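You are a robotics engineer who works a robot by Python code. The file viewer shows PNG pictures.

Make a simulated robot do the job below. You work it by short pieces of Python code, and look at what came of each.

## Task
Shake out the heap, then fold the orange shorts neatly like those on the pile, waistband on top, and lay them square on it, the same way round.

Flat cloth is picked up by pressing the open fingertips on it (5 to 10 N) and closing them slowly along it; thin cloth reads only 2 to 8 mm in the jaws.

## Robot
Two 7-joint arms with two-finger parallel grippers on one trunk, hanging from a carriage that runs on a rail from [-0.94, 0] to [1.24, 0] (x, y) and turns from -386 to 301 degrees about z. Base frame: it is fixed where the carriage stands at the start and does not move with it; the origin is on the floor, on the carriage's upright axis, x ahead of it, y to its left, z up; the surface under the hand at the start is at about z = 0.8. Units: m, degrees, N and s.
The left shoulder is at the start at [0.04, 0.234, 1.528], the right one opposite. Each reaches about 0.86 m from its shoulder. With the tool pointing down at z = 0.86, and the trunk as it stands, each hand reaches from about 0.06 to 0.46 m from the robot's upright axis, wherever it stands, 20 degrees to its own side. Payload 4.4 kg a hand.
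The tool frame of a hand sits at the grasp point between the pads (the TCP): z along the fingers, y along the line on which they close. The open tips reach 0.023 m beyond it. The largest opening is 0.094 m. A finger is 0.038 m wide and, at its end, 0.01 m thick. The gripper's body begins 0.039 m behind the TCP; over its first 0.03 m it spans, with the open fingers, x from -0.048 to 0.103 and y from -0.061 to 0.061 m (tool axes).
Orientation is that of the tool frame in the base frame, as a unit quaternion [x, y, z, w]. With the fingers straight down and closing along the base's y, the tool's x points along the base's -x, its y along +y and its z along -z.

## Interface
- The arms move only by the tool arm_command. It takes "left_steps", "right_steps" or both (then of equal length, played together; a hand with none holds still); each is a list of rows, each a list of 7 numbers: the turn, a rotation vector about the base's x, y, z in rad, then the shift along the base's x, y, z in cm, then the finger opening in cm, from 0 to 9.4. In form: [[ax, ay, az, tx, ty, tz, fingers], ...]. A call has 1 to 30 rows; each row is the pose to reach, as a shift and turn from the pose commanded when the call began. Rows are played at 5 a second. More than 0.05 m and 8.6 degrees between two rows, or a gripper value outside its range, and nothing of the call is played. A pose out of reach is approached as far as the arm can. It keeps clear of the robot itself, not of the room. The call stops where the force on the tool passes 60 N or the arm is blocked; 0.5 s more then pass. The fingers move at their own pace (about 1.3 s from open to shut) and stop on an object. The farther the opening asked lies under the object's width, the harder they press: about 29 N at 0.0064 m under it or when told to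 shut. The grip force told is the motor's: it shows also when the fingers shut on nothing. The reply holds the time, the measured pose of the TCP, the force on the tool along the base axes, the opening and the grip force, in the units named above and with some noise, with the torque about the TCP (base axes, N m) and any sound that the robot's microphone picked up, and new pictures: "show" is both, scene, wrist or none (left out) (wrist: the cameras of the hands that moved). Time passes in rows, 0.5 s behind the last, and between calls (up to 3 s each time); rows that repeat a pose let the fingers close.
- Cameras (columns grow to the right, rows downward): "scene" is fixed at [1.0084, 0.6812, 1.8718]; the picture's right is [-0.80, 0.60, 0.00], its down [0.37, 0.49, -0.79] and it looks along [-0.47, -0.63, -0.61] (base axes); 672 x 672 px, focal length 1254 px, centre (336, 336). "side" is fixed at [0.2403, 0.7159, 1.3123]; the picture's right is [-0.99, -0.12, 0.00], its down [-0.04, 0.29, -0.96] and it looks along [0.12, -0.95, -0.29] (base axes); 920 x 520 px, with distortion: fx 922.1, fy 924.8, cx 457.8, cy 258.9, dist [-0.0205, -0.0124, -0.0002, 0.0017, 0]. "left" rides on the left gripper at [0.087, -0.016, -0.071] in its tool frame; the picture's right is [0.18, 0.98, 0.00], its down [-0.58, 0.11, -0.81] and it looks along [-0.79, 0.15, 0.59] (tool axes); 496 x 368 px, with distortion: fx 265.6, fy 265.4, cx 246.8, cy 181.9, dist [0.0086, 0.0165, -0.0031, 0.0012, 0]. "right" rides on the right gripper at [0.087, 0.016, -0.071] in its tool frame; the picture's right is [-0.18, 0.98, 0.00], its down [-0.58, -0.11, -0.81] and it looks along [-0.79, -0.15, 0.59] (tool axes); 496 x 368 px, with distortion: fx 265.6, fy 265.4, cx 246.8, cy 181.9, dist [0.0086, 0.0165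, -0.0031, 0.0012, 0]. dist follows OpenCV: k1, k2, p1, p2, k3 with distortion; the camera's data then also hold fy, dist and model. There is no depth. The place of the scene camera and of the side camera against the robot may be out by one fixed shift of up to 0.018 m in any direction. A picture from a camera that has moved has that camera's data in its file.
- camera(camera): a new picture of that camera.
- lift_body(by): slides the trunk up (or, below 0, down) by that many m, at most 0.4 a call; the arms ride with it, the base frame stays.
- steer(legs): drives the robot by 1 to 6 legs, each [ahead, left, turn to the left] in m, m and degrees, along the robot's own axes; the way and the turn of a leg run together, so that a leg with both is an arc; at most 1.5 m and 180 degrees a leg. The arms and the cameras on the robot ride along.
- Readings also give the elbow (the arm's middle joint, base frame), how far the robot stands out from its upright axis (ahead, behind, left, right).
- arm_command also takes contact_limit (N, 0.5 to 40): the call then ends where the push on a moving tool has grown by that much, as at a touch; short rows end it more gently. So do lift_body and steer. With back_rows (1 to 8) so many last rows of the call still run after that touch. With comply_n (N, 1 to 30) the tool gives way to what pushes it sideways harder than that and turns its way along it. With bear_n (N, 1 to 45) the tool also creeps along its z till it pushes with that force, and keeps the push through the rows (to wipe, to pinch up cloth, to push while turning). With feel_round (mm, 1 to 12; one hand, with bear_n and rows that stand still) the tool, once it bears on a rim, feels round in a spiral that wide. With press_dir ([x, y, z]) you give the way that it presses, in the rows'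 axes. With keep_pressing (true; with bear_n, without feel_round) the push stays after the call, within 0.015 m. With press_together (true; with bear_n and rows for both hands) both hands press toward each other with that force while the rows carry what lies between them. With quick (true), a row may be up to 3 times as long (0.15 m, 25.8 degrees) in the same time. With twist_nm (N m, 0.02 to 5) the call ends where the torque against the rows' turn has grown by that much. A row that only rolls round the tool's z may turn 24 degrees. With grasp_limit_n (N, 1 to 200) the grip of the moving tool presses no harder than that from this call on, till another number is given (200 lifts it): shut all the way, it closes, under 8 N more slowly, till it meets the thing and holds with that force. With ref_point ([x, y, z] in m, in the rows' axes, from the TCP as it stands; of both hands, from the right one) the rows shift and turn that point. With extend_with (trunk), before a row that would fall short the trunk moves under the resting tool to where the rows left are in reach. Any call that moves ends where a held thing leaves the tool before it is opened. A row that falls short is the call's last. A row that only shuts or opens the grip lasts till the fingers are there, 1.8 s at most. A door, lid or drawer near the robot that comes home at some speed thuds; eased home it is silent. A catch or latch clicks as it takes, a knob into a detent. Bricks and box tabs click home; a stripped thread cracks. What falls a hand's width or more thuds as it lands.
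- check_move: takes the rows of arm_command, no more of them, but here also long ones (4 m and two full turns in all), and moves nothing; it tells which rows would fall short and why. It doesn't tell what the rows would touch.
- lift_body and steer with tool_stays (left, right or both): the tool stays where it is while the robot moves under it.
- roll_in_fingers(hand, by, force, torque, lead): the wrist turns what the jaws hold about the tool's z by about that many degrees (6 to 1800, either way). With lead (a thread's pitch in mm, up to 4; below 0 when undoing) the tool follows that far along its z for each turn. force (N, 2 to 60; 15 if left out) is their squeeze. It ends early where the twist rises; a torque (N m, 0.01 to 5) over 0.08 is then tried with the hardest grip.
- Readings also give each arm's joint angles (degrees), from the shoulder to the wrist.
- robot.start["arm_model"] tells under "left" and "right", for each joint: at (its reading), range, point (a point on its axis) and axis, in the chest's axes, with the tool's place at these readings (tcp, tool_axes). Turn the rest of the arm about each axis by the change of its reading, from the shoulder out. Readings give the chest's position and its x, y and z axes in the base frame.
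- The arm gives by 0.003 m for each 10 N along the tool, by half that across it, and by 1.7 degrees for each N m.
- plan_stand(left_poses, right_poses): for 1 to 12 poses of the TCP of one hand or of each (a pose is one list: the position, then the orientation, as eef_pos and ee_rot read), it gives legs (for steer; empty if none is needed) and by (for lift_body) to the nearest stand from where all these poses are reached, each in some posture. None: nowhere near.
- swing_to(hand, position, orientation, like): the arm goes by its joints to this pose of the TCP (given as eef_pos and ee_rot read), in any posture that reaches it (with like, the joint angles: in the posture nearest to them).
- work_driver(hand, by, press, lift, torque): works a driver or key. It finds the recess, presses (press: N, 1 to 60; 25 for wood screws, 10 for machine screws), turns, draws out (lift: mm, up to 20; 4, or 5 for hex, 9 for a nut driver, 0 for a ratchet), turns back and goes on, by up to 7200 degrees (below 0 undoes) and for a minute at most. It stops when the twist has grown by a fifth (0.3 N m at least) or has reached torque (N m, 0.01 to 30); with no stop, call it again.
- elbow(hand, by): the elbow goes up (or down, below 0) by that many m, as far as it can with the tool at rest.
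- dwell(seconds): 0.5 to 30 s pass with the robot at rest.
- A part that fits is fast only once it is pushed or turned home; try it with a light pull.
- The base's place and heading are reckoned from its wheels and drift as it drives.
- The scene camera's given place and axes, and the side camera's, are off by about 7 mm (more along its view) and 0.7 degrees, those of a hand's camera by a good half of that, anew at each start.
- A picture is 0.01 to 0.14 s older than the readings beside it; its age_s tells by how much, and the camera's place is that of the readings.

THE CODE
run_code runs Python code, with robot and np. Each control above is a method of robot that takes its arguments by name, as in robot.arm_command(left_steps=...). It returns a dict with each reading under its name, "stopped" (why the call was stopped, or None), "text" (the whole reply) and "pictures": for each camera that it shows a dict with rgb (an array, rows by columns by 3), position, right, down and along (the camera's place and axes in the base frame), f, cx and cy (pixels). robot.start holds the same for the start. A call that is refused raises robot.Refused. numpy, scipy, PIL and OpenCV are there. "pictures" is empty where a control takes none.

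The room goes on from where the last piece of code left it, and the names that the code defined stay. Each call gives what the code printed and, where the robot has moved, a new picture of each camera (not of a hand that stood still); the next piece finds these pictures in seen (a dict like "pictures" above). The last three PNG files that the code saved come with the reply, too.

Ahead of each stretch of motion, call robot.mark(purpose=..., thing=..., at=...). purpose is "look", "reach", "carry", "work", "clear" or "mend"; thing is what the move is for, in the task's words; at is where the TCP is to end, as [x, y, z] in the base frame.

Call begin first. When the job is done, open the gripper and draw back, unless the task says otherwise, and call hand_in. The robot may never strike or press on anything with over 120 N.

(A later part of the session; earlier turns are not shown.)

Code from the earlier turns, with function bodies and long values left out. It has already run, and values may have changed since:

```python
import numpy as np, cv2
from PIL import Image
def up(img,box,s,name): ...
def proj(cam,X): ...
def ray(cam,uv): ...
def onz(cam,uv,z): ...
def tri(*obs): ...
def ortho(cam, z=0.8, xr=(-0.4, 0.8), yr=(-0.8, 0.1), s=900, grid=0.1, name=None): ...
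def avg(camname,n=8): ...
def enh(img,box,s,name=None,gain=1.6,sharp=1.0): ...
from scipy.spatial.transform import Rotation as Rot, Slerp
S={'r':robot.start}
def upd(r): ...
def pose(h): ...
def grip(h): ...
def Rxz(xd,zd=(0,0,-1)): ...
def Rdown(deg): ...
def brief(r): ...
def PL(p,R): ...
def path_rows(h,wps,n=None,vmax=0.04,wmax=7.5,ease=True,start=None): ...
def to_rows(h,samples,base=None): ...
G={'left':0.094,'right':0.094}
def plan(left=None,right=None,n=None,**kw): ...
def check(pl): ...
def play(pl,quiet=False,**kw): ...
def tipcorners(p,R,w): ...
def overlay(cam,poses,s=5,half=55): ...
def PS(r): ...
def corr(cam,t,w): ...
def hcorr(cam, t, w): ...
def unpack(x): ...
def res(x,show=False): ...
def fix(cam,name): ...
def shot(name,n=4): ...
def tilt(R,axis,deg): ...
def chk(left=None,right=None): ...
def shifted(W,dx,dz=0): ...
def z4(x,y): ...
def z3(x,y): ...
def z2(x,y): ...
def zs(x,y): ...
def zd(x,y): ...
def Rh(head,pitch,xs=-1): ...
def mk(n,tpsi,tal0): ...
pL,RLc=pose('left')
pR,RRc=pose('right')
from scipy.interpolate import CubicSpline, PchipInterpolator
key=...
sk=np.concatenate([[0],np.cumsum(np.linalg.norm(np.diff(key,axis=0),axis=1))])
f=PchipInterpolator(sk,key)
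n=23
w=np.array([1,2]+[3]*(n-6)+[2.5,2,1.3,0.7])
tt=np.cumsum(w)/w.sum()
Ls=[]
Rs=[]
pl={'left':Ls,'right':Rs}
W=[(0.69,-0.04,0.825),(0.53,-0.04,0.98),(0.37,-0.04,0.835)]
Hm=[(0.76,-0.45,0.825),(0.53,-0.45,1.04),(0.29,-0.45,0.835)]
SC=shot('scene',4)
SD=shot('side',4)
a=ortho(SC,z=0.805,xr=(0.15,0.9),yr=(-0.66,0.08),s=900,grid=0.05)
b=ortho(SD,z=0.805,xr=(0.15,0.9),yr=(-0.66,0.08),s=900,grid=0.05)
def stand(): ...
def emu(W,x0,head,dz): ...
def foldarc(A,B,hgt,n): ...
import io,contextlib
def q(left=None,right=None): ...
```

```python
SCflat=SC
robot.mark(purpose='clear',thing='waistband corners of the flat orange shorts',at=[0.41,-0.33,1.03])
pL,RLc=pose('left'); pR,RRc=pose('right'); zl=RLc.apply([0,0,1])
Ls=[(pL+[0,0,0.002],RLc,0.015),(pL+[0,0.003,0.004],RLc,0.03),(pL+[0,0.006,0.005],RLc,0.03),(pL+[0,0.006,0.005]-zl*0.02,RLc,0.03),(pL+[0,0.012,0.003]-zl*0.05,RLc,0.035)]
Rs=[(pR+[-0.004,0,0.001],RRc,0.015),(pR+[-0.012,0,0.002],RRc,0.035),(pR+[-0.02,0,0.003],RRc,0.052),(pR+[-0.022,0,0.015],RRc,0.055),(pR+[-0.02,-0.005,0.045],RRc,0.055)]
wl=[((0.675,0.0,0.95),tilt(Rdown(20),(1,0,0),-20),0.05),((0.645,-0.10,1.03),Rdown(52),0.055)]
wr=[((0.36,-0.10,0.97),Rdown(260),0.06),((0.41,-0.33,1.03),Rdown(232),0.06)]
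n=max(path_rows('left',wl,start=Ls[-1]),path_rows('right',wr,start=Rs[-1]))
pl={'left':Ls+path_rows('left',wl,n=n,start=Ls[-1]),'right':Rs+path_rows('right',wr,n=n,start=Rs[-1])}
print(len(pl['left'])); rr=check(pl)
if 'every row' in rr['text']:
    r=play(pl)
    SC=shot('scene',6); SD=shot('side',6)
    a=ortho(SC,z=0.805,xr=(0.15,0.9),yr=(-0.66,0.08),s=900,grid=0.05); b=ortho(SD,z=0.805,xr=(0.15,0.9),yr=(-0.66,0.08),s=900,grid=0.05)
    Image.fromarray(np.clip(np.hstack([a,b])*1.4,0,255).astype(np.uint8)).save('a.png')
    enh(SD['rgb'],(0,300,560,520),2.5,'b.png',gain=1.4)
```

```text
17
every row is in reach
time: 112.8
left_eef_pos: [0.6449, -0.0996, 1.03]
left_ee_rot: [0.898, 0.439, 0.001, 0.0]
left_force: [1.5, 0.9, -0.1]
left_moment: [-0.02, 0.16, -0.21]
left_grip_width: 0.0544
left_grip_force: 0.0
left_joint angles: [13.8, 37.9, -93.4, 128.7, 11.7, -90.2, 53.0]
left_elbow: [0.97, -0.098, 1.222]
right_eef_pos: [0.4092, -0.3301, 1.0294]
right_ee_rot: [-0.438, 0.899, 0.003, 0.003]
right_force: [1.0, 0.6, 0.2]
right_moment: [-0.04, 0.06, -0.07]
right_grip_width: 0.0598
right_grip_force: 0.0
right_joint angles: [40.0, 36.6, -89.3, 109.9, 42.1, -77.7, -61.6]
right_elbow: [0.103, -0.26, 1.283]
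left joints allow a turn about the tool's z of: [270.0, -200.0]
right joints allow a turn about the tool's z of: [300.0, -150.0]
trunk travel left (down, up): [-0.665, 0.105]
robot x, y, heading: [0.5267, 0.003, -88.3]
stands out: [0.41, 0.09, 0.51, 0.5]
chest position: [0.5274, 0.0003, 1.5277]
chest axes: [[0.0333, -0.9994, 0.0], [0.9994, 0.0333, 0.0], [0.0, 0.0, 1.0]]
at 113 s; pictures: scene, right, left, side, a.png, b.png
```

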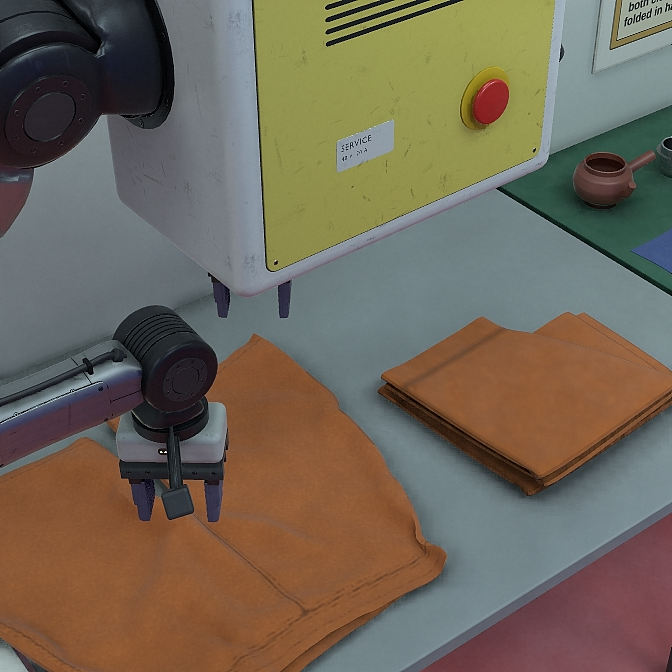

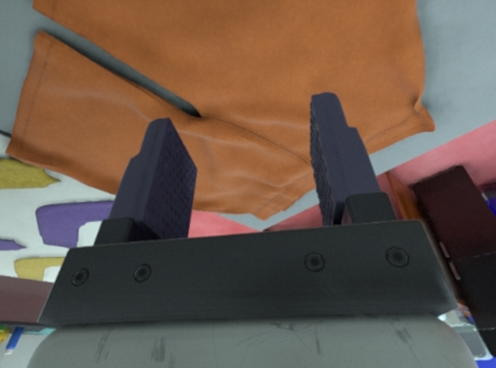

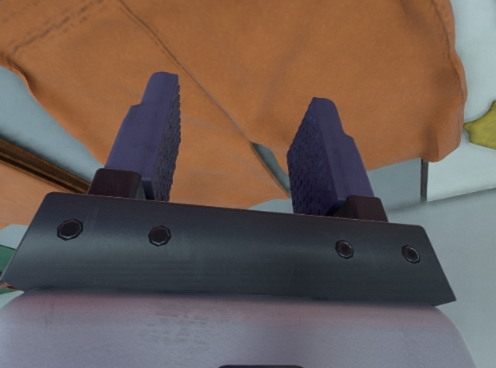

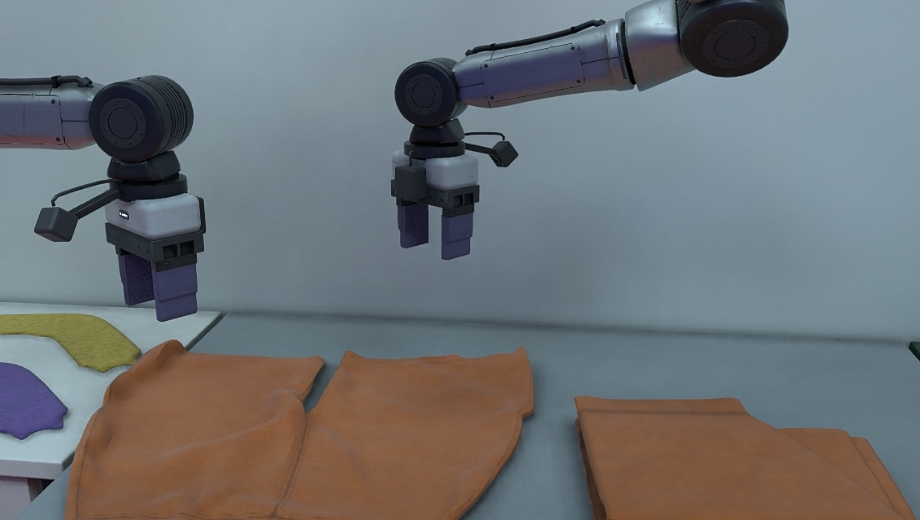

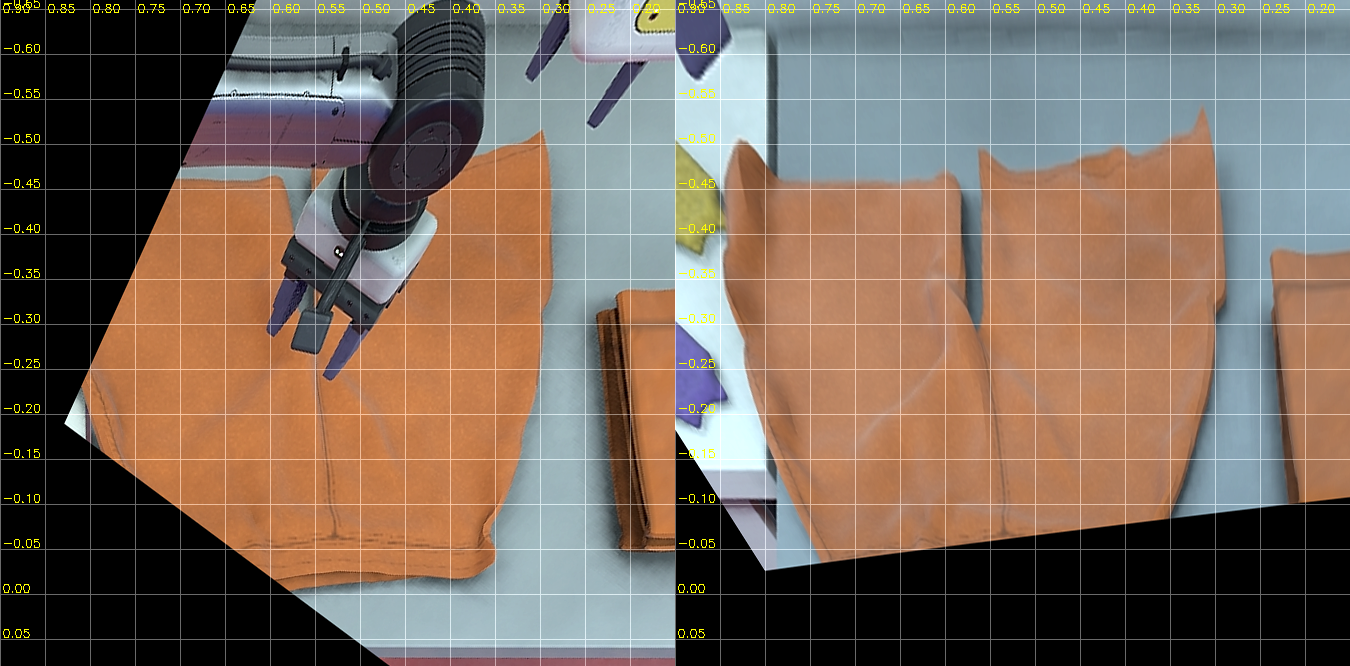

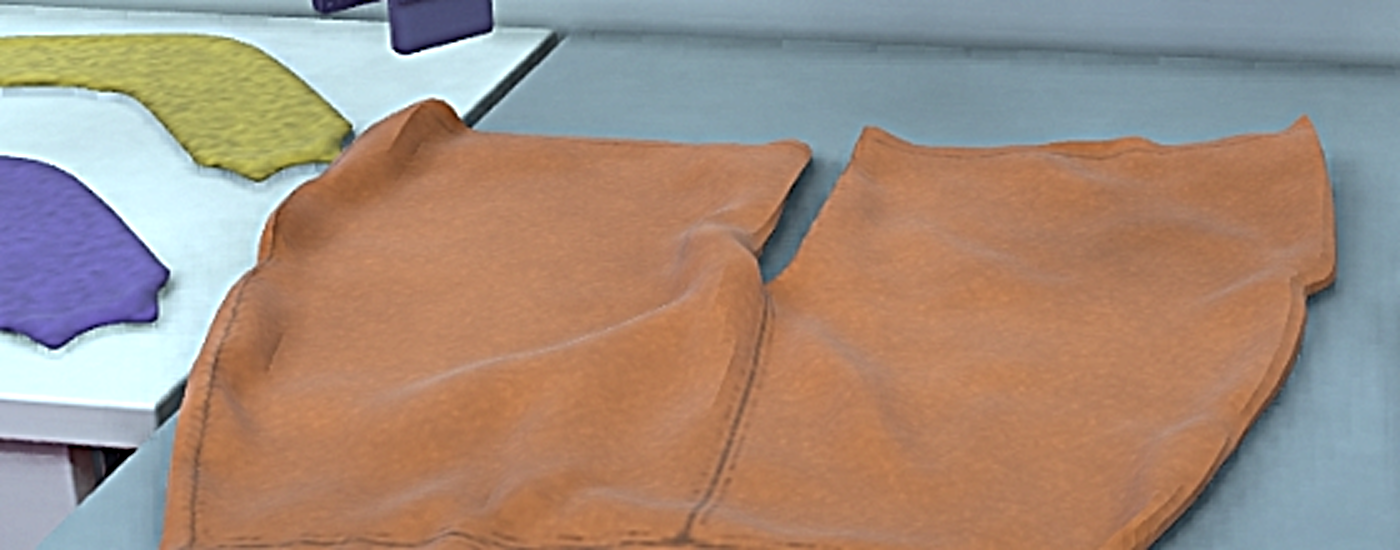

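```python
SC5,SD5=SC,SD; LC5=shot('left',8); RC5=shot('right',8)
enh(SC['rgb'],(330,480,470,640),6,'a.png',gain=1.6)
a=ortho(RC5,z=0.808,xr=(0.25,0.9),yr=(-0.56,0.08),s=1050,grid=0.05); b=ortho(LC5,z=0.808,xr=(0.25,0.9),yr=(-0.56,0.08),s=1050,grid=0.05)
Image.fromarray(np.clip(np.hstack([a,b])*1.3,0,255).astype(np.uint8)).save('b.png')
a=enh(LC5['rgb'],(376,40,496,190),5,gain=1.3); b=enh(RC5['rgb'],(0,60,120,210),5,gain=1.3)
Image.fromarray(np.hstack([a,b])).save('c.png')
```

```text
at 113 s; pictures: a.png, b.png, c.png
```

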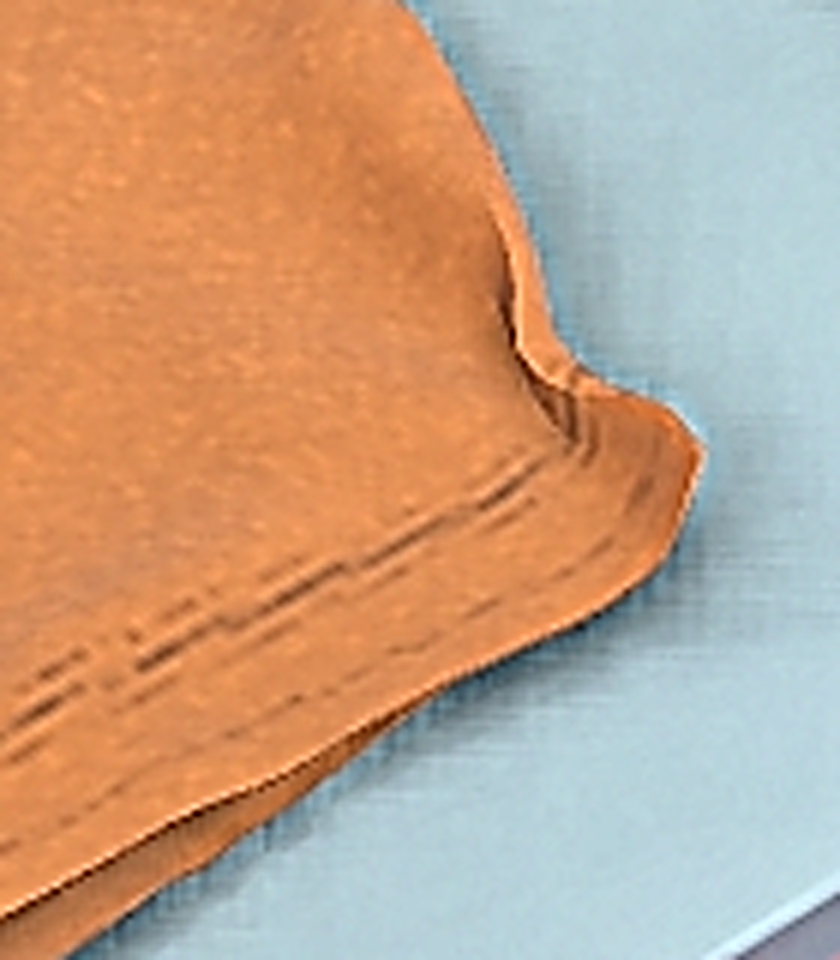

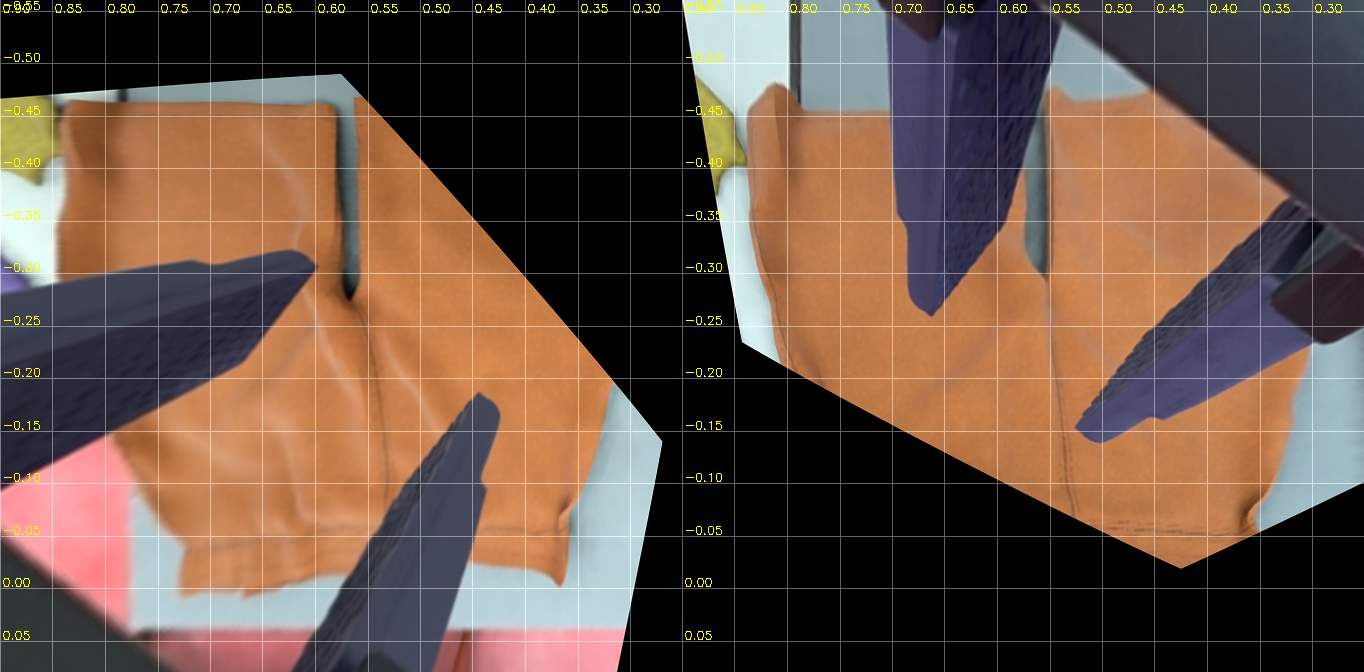

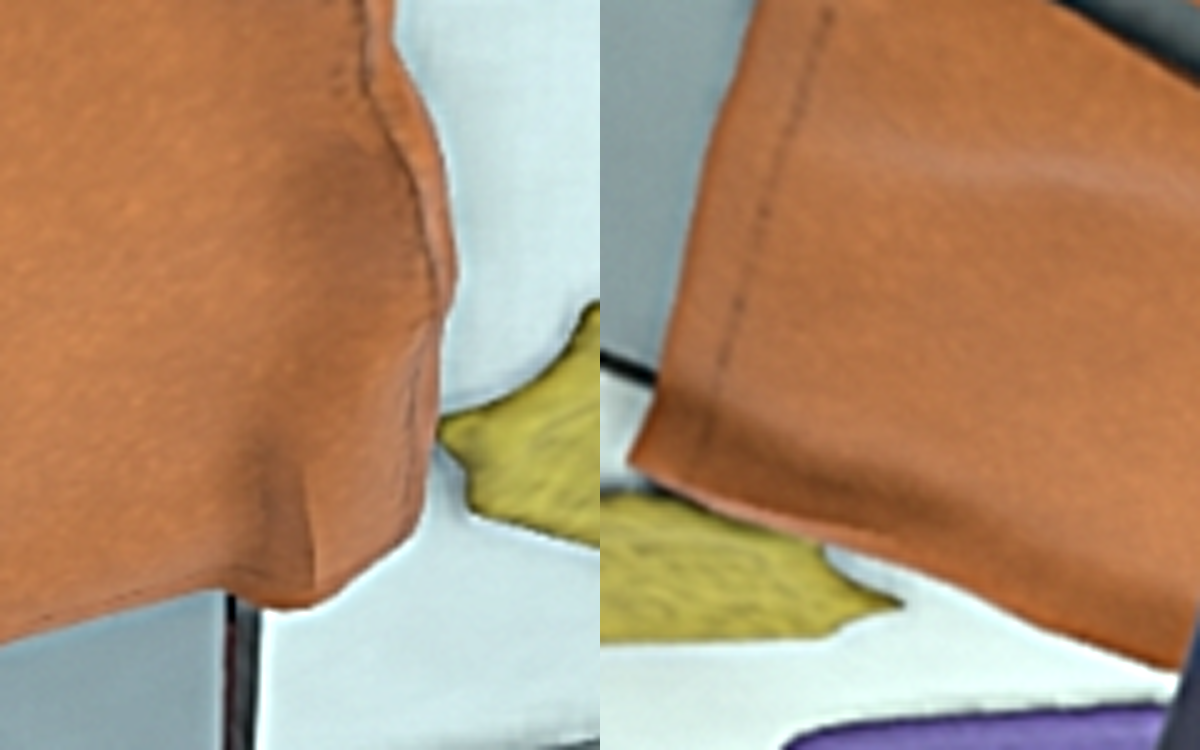

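```python
robot.mark(purpose='reach',thing='waistband corner and hem corner of the orange shorts, for the leg-on-leg fold',at=[0.81,-0.44,0.83])
r=upd(robot.steer(legs=[[0,0,45]])); print(r['stopped'],r['robot x, y, heading'])
r=upd(robot.lift_body(by=-0.1)); print(r['text'])
```

```text
None [0.5285, 0.0028, -43.1]
time: 117.0
left_eef_pos: [0.6815, 0.0124, 0.9303]
left_ee_rot: [0.663, 0.749, 0.001, 0.001]
left_force: [1.1, -0.8, 0.4]
left_moment: [0.25, 0.08, 0.01]
left_grip_width: 0.0544
left_grip_force: 0.0
left_joint angles: [13.7, 37.9, -93.4, 128.6, 11.6, -90.2, 52.9]
left_elbow: [0.911, 0.244, 1.122]
right_eef_pos: [0.6775, -0.3172, 0.9299]
right_ee_rot: [0.749, -0.663, 0.0, -0.002]
right_force: [1.7, 0.1, 0.7]
right_moment: [0.32, 0.27, -0.1]
right_grip_width: 0.0598
right_grip_force: 0.0
right_joint angles: [39.9, 36.6, -89.4, 110.1, 41.4, -77.6, -61.4]
right_elbow: [0.41, -0.483, 1.184]
trunk travel left (down, up): [-0.565, 0.205]
robot x, y, heading: [0.5286, 0.0028, -43.1]
stands out: [0.41, 0.09, 0.51, 0.5]
chest position: [0.5276, 0.0001, 1.4283]
chest axes: [[0.7293, -0.6842, 0.0001], [0.6842, 0.7293, 0.0], [-0.0001, 0.0001, 1.0]]
at 117 s; pictures: scene, right, left, side
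```

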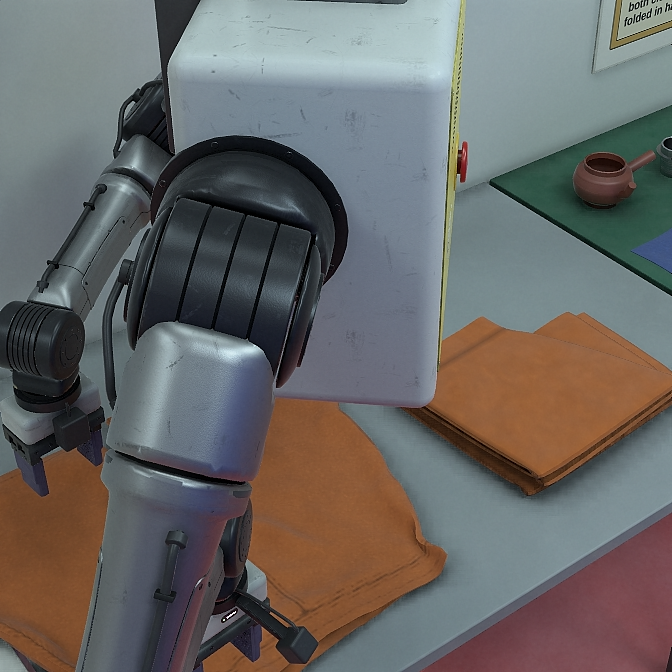

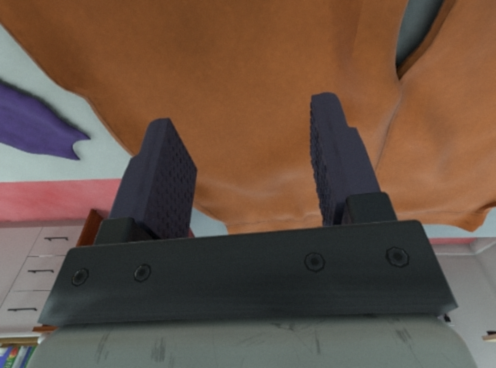

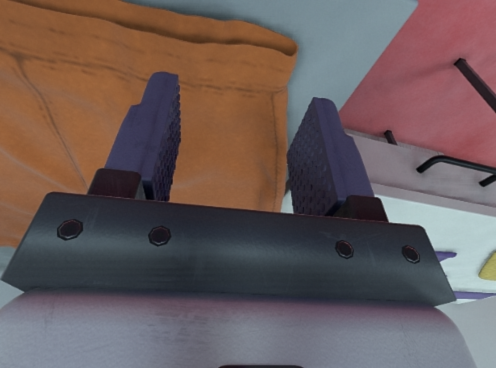

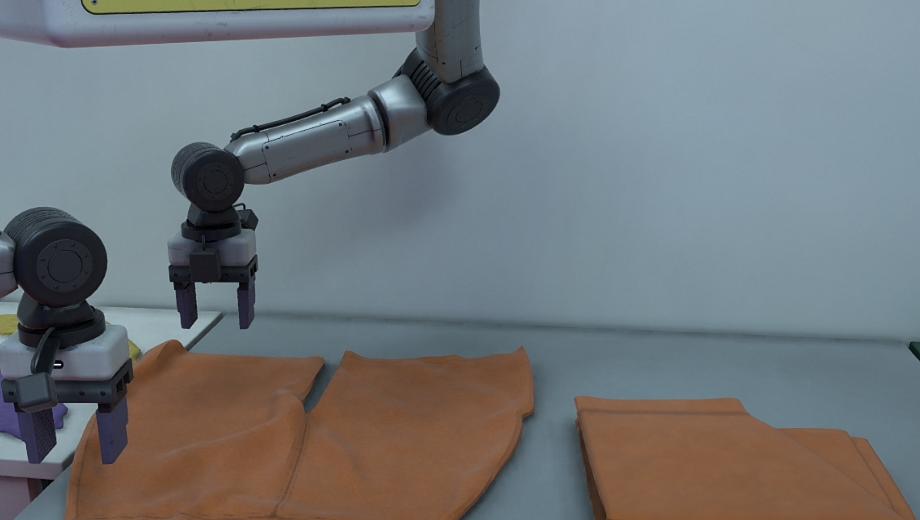

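```python
LC6=shot('left',6)
print('waist corner',onz(LC6,(297,47),0.81),'seam/side',onz(LC6,(288,88),0.808),'side',onz(LC6,(286,150),0.808))
pl=plan(left=[((0.705,-0.012,0.885),Rdown(97),0.055)],right=[((0.78,-0.43,0.915),Rdown(278),0.056),((0.808,-0.452,0.885),Rdown(280),0.056)])
rr=check(pl)
if 'every row' in rr['text']:
    r=play(pl)
    LC7=shot('left',6); RC7=shot('right',6)
    a=ortho(LC7,z=0.808,xr=(0.6,0.8),yr=(-0.14,0.06),s=3000,grid=0.02); b=ortho(RC7,z=0.808,xr=(0.7,0.9),yr=(-0.51,-0.31),s=3000,grid=0.02)
    Image.fromarray(np.clip(np.hstack([a,b])*1.3,0,255).astype(np.uint8)).save('a.png')
    enh(RC7['rgb'],(90,0,400,220),4,'b.png',gain=1.3)
```

```text
waist corner [0.72347695 0.00705077 0.81      ] seam/side [ 0.73232277 -0.02675625  0.808     ] side [ 0.76218823 -0.09618509  0.808     ]
every row is in reach
time: 118.9
left_eef_pos: [0.7046, -0.0116, 0.8851]
left_ee_rot: [0.663, 0.749, 0.0, 0.0]
left_force: [1.2, 1.5, 1.8]
left_moment: [-0.01, 0.27, -0.11]
left_grip_width: 0.0544
left_grip_force: 0.0
left_joint angles: [15.4, 36.4, -91.3, 118.9, 14.7, -82.5, 49.3]
left_elbow: [0.913, 0.23, 1.119]
right_eef_pos: [0.8079, -0.4519, 0.8842]
right_ee_rot: [0.767, -0.642, -0.002, 0.0]
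right_force: [1.1, 1.0, 0.4]
right_moment: [0.04, 0.34, -0.09]
right_grip_width: 0.0568
right_grip_force: 0.0
right_joint angles: [48.3, 22.2, -84.6, 67.7, 57.0, -66.5, -92.6]
right_elbow: [0.516, -0.465, 1.192]
left joints allow a turn about the tool's z of: [270.0, -200.0]
right joints allow a turn about the tool's z of: [310.0, -80.0]
trunk travel left (down, up): [-0.565, 0.205]
robot x, y, heading: [0.5285, 0.0028, -43.1]
stands out: [0.6, 0.09, 0.5, 0.42]
chest position: [0.5274, 0.0002, 1.4283]
chest axes: [[0.7293, -0.6842, 0.0], [0.6842, 0.7293, 0.0], [0.0, 0.0, 1.0]]
at 119 s; pictures: scene, right, left, side, a.png, b.png
```

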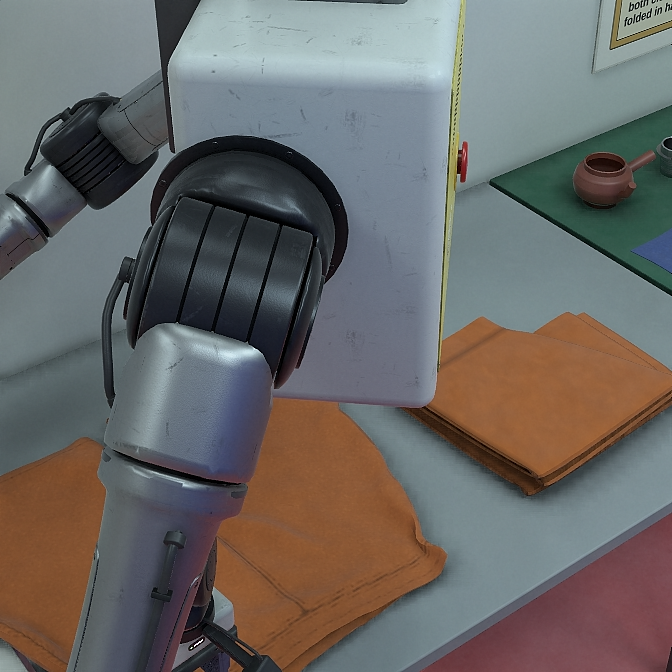

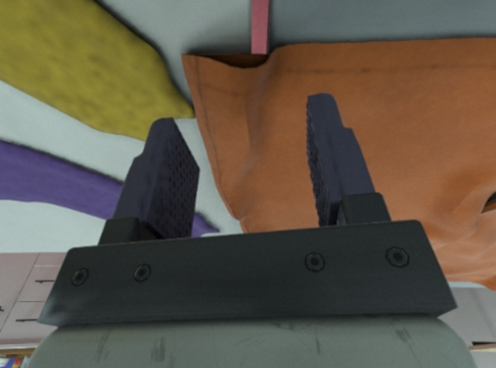

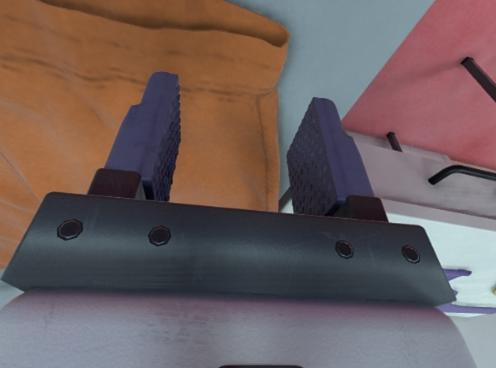

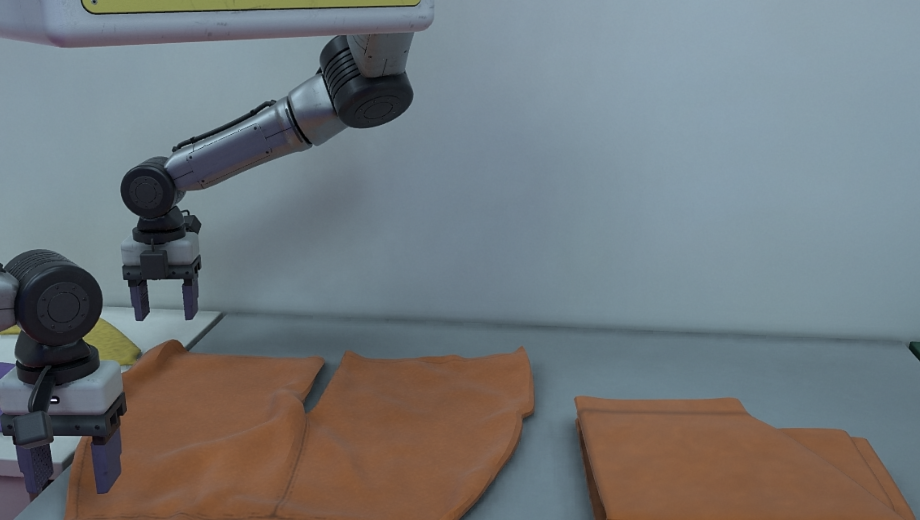

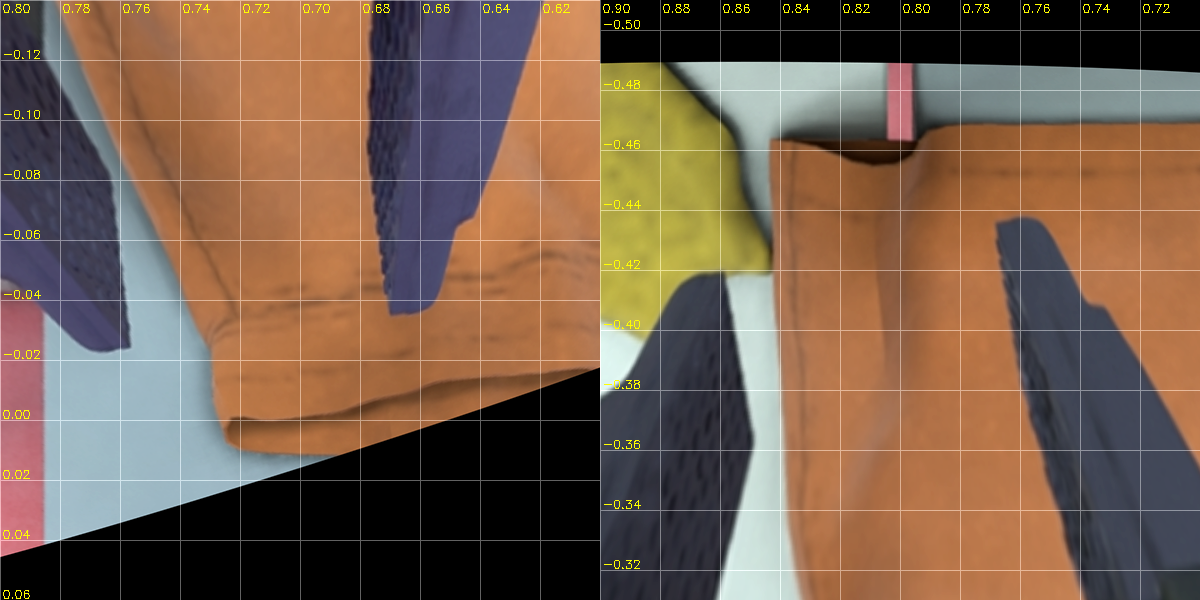

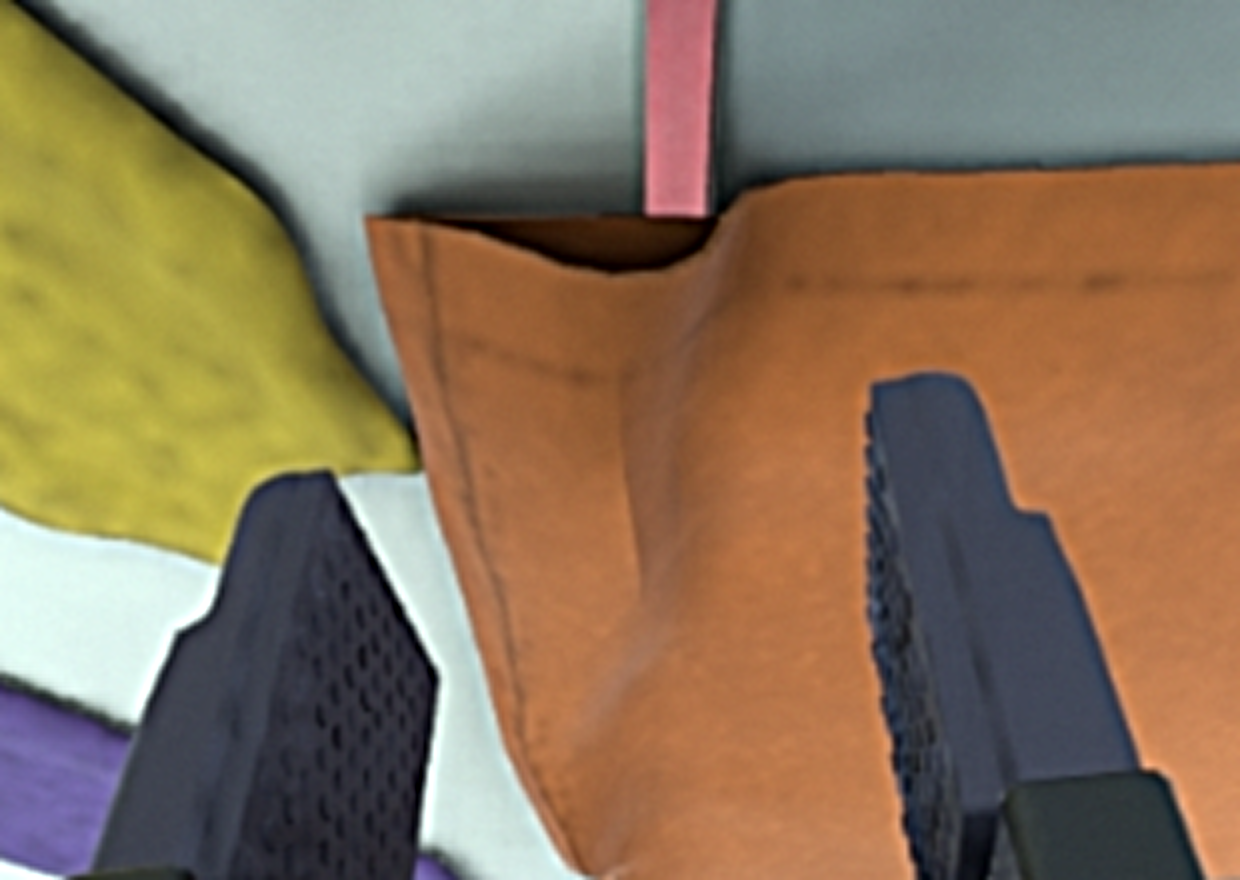

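```python
robot.mark(purpose='reach',thing='side seam of the orange shorts, at waistband and hem',at=[0.823,-0.389,0.825])
RLp=tilt(Rdown(97),(0,1,0),3); RRp=tilt(Rdown(279),(0,1,0),3)
pl=plan(left=[((0.718,-0.014,0.85),RLp,0.048),((0.718,-0.014,0.831),RLp,0.048)],right=[((0.824,-0.392,0.862),RRp,0.048),((0.824,-0.390,0.831),RRp,0.048)],vmax=0.018)
r=play(pl,quiet=True); print(r['stopped'],r['left_eef_pos'],r['left_force'],r['right_eef_pos'],r['right_force'])
LC=shot('left',3); RC=shot('right',3)
Image.fromarray(np.hstack([enh(LC['rgb'],(110,0,380,220),2.5,gain=1.3),enh(RC['rgb'],(110,0,380,220),2.5,gain=1.3)])).save('a.png')
```

```text
None [0.7181, -0.0142, 0.8304] [1.7, -0.5, 1.9] [0.8235, -0.3891, 0.8308] [0.4, 0.1, 1.6]
at 121 s; pictures: scene, right, left, side, a.png
```

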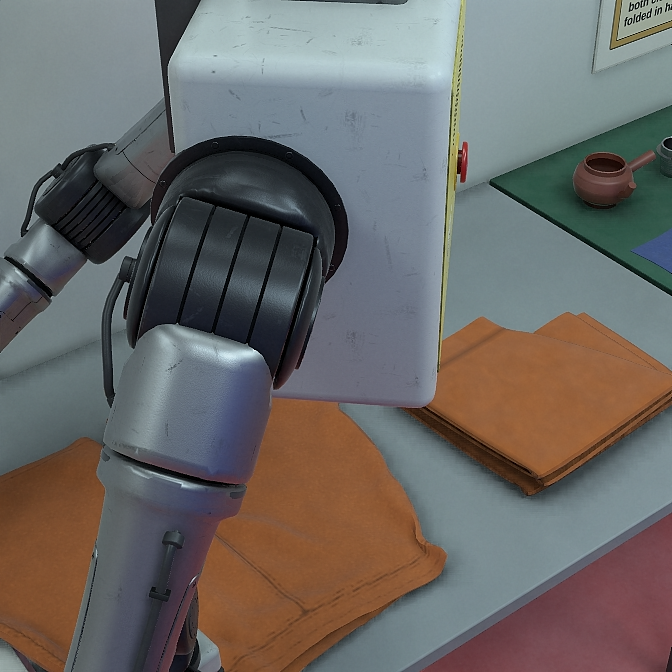

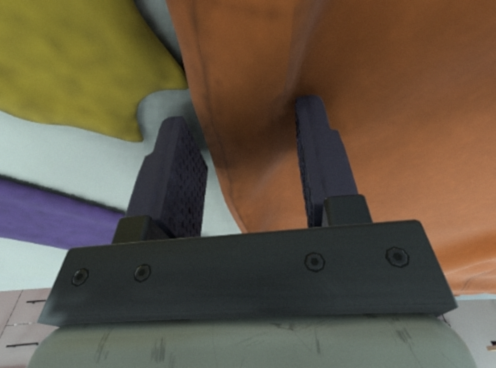

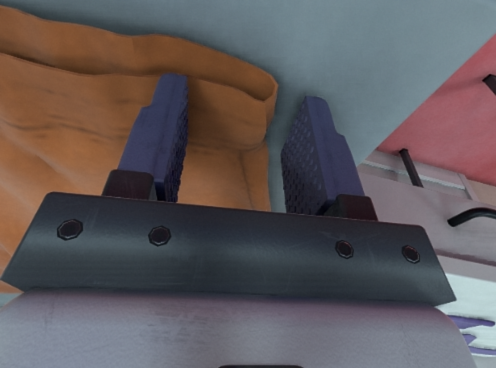

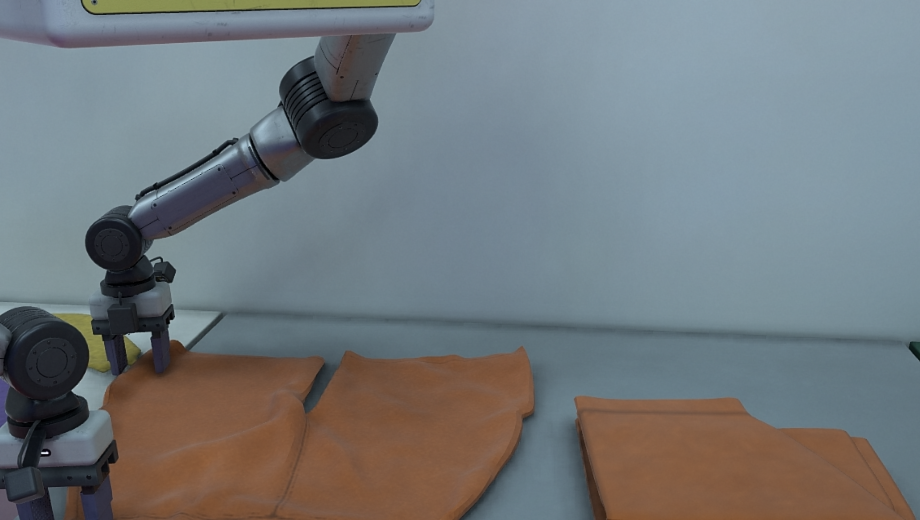

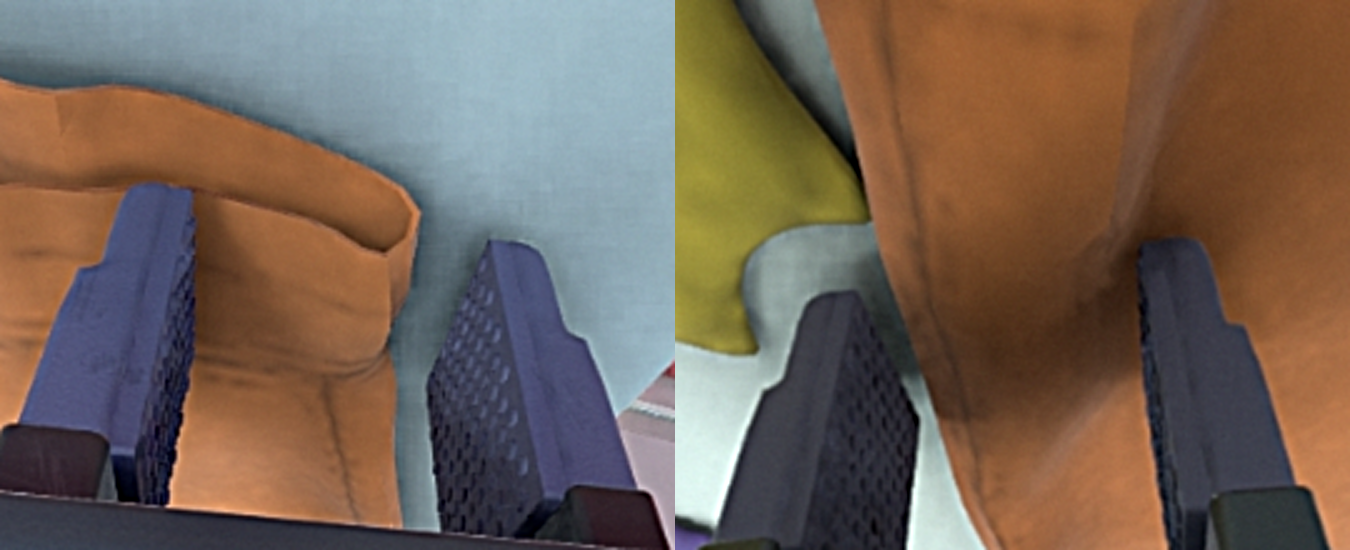

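```python
def pinch_rows(w0,inward,nwait=7,nclose=9,frac=1.0):
    rows=[[0,0,0,0,0,0,w0]]*nwait; inward=np.array(inward,float)
    for g in np.linspace(w0,0,nclose+1)[1:]:
        d=inward*(w0-max(g,0.4))/2*frac
        rows.append([0,0,0,float(d[0]),float(d[1]),0,float(g)])
    return rows+[rows[-1]]*2
a=np.radians(7); b=np.radians(9)
r=upd(robot.arm_command(left_steps=pinch_rows(4.8,(-np.cos(a),-np.sin(a))),right_steps=pinch_rows(4.8,(-np.cos(b),-np.sin(b))),bear_n=7)); G['left']=G['right']=0; print(r['text'])
LC=shot('left',3); RC=shot('right',3)
Image.fromarray(np.hstack([enh(LC['rgb'],(110,0,380,220),2.5,gain=1.3),enh(RC['rgb'],(110,0,380,220),2.5,gain=1.3)])).save('a.png')
```

```text
time: 126.6
left_eef_pos: [0.6966, -0.0183, 0.8259]
left_ee_rot: [0.663, 0.748, -0.022, -0.02]
left_force: [4.4, -0.4, 7.1]
left_mean force: [4.46, -0.24, 7.02]
left_moment: [0.1, 0.35, -0.03]
left_grip_width: 0.0082
left_grip_force: 27.3
left_joint angles: [14.3, 33.1, -91.6, 106.8, 16.5, -71.4, 46.7]
left_elbow: [0.898, 0.219, 1.107]
right_eef_pos: [0.8032, -0.3936, 0.8251]
right_ee_rot: [0.759, -0.651, -0.016, 0.017]
right_force: [0.8, 0.7, 7.4]
right_mean force: [0.89, 0.68, 7.44]
right_moment: [0.24, 0.33, -0.23]
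right_grip_width: 0.0031
right_grip_force: 29.4
right_joint angles: [42.9, 15.3, -86.7, 60.9, 52.1, -64.3, -87.8]
right_elbow: [0.534, -0.421, 1.1591]
left joints allow a turn about the tool's z of: [270.0, -200.0]
right joints allow a turn about the tool's z of: [300.0, -90.0]
trunk travel left (down, up): [-0.565, 0.205]
robot x, y, heading: [0.5285, 0.0028, -43.1]
stands out: [0.56, 0.09, 0.48, 0.38]
chest position: [0.5278, -0.0001, 1.4282]
chest axes: [[0.7293, -0.6842, 0.0005], [0.6842, 0.7293, 0.0001], [-0.0004, 0.0003, 1.0]]
at 127 s; pictures: scene, right, left, side, a.png
```

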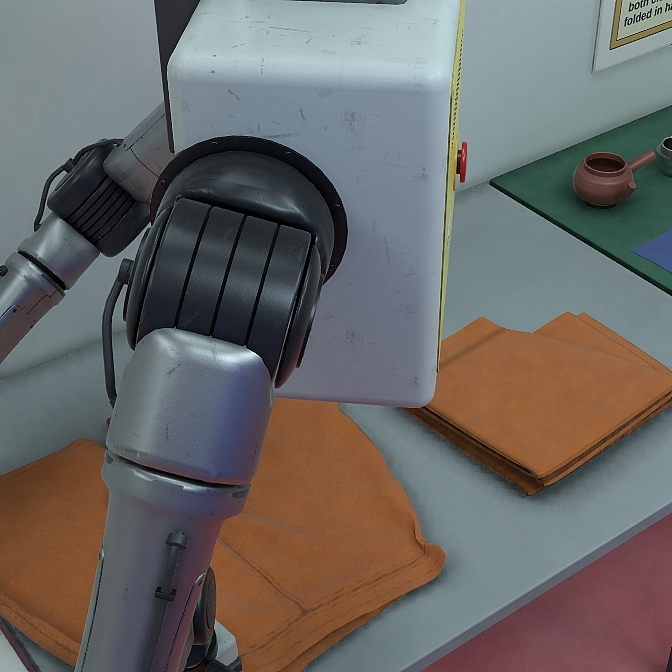

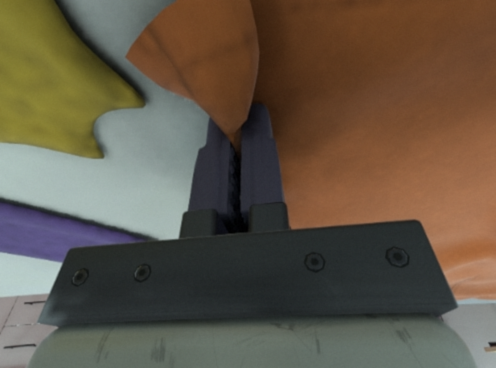

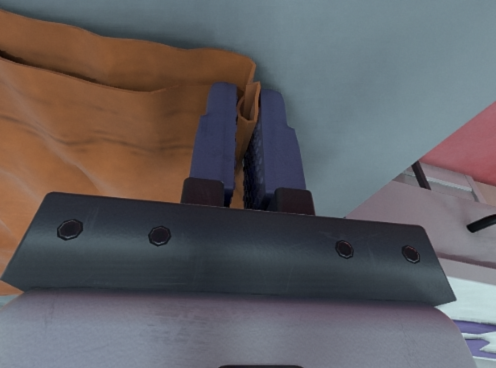

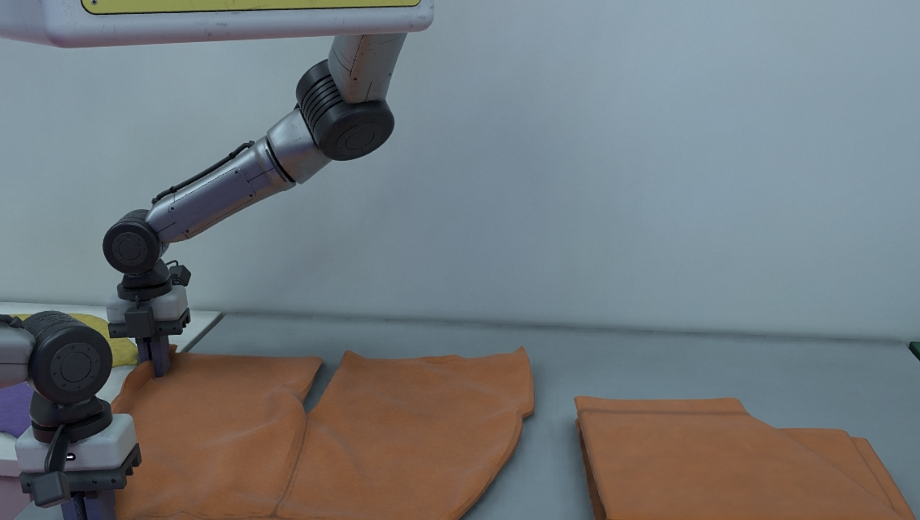

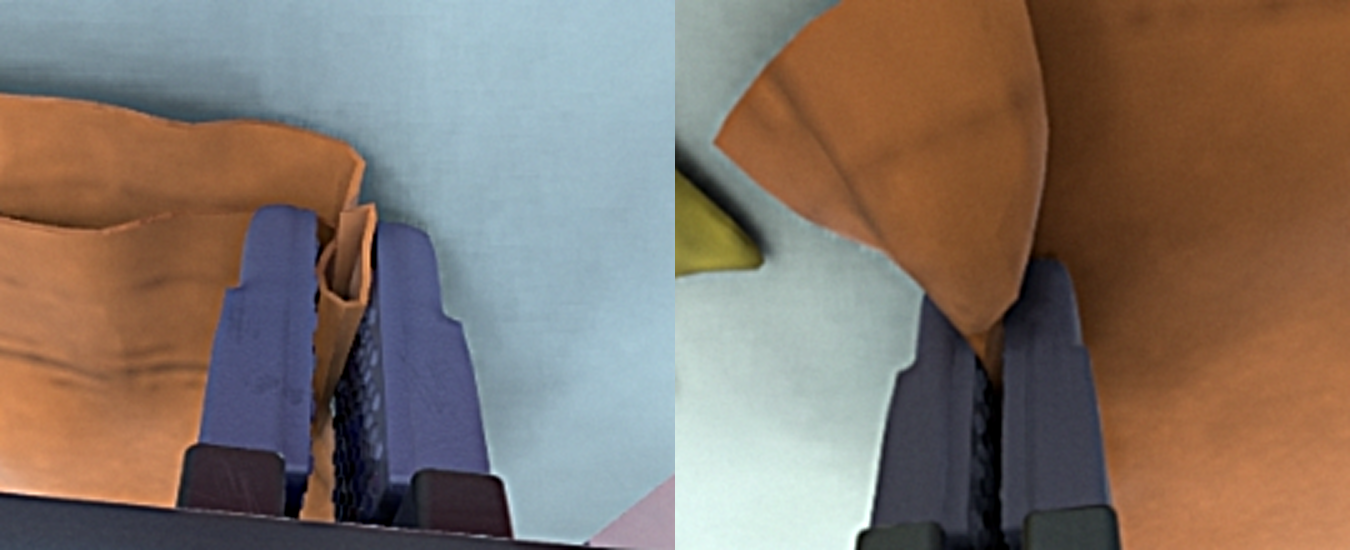

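```python
robot.mark(purpose='work',thing='fold the orange shorts leg on leg',at=[0.372,-0.043,0.85])
pL,RLc=pose('left'); pR,RRc=pose('right')
def arc(p0,R0,tipB,head1,tilt1,n,hf=0.93):
    A=p0+R0.apply([0,0,0.023]); B=np.array(tipB,float); rad=np.linalg.norm((B-A)[:2])/2
    R1=tilt(Rdown(head1),(0,1,0),tilt1); sl=Slerp([0,1],Rot.concatenate([R0,R1]))
    w=np.array([1,2]+[3]*(n-5)+[2.5,1.7,1]); tt=np.cumsum(w)/w.sum(); out=[]
    for t in tt:
        th=np.pi*t; s=(1-np.cos(th))/2
        s=s+0.035*np.sin(th)*(1-t)*2      # stay inside the circle on the way up
        tip=A+(B-A)*s; tip[2]+=hf*rad*np.sin(th); R=sl(np.clip((t-0.15)/0.75,0,1))
        out.append((tip-R.apply([0,0,0.023]),R,0))
    return out
n=24
pl={'left':arc(pL,RLc,(0.383,-0.043,0.829),92,-22,n),'right':arc(pR,RRc,(0.332,-0.432,0.829),271,-22,n)}
print([round(float(np.linalg.norm(a[0]-b[0])),3) for a,b in zip(pl['left'],pl['right'])])
rr=check(pl)
if 'every row' in rr['text']:
    r=play(pl)
    LC=shot('left',3); RC=shot('right',3); SC=shot('scene',3); SD=shot('side',3)
    a=ortho(SC,z=0.81,xr=(0.2,0.7),yr=(-0.58,0.06),s=1100,grid=0.05); b=ortho(SD,z=0.81,xr=(0.2,0.7),yr=(-0.58,0.06),s=1100,grid=0.05)
    Image.fromarray(np.clip(np.hstack([a,b])*1.4,0,255).astype(np.uint8)).save('a.png')
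```

```text
[0.39, 0.39, 0.39, 0.389, 0.389, 0.389, 0.389, 0.389, 0.389, 0.39, 0.39, 0.39, 0.391, 0.391, 0.391, 0.392, 0.392, 0.392, 0.392, 0.392, 0.392, 0.392, 0.392, 0.392]
left hand would fall short: row 21, 22, 23, 24 (row 21: the arm would meet the robot's body; short by 0.021 m and 1.0 degrees; no clear posture reaches the last pose from here; it does with the tool turned by [-1.0, 15.0, 0.0] degrees about the base axes; with extend_with the robot looks for a place from which the rows are in reach)
at 127 s; pictures: scene, side
```

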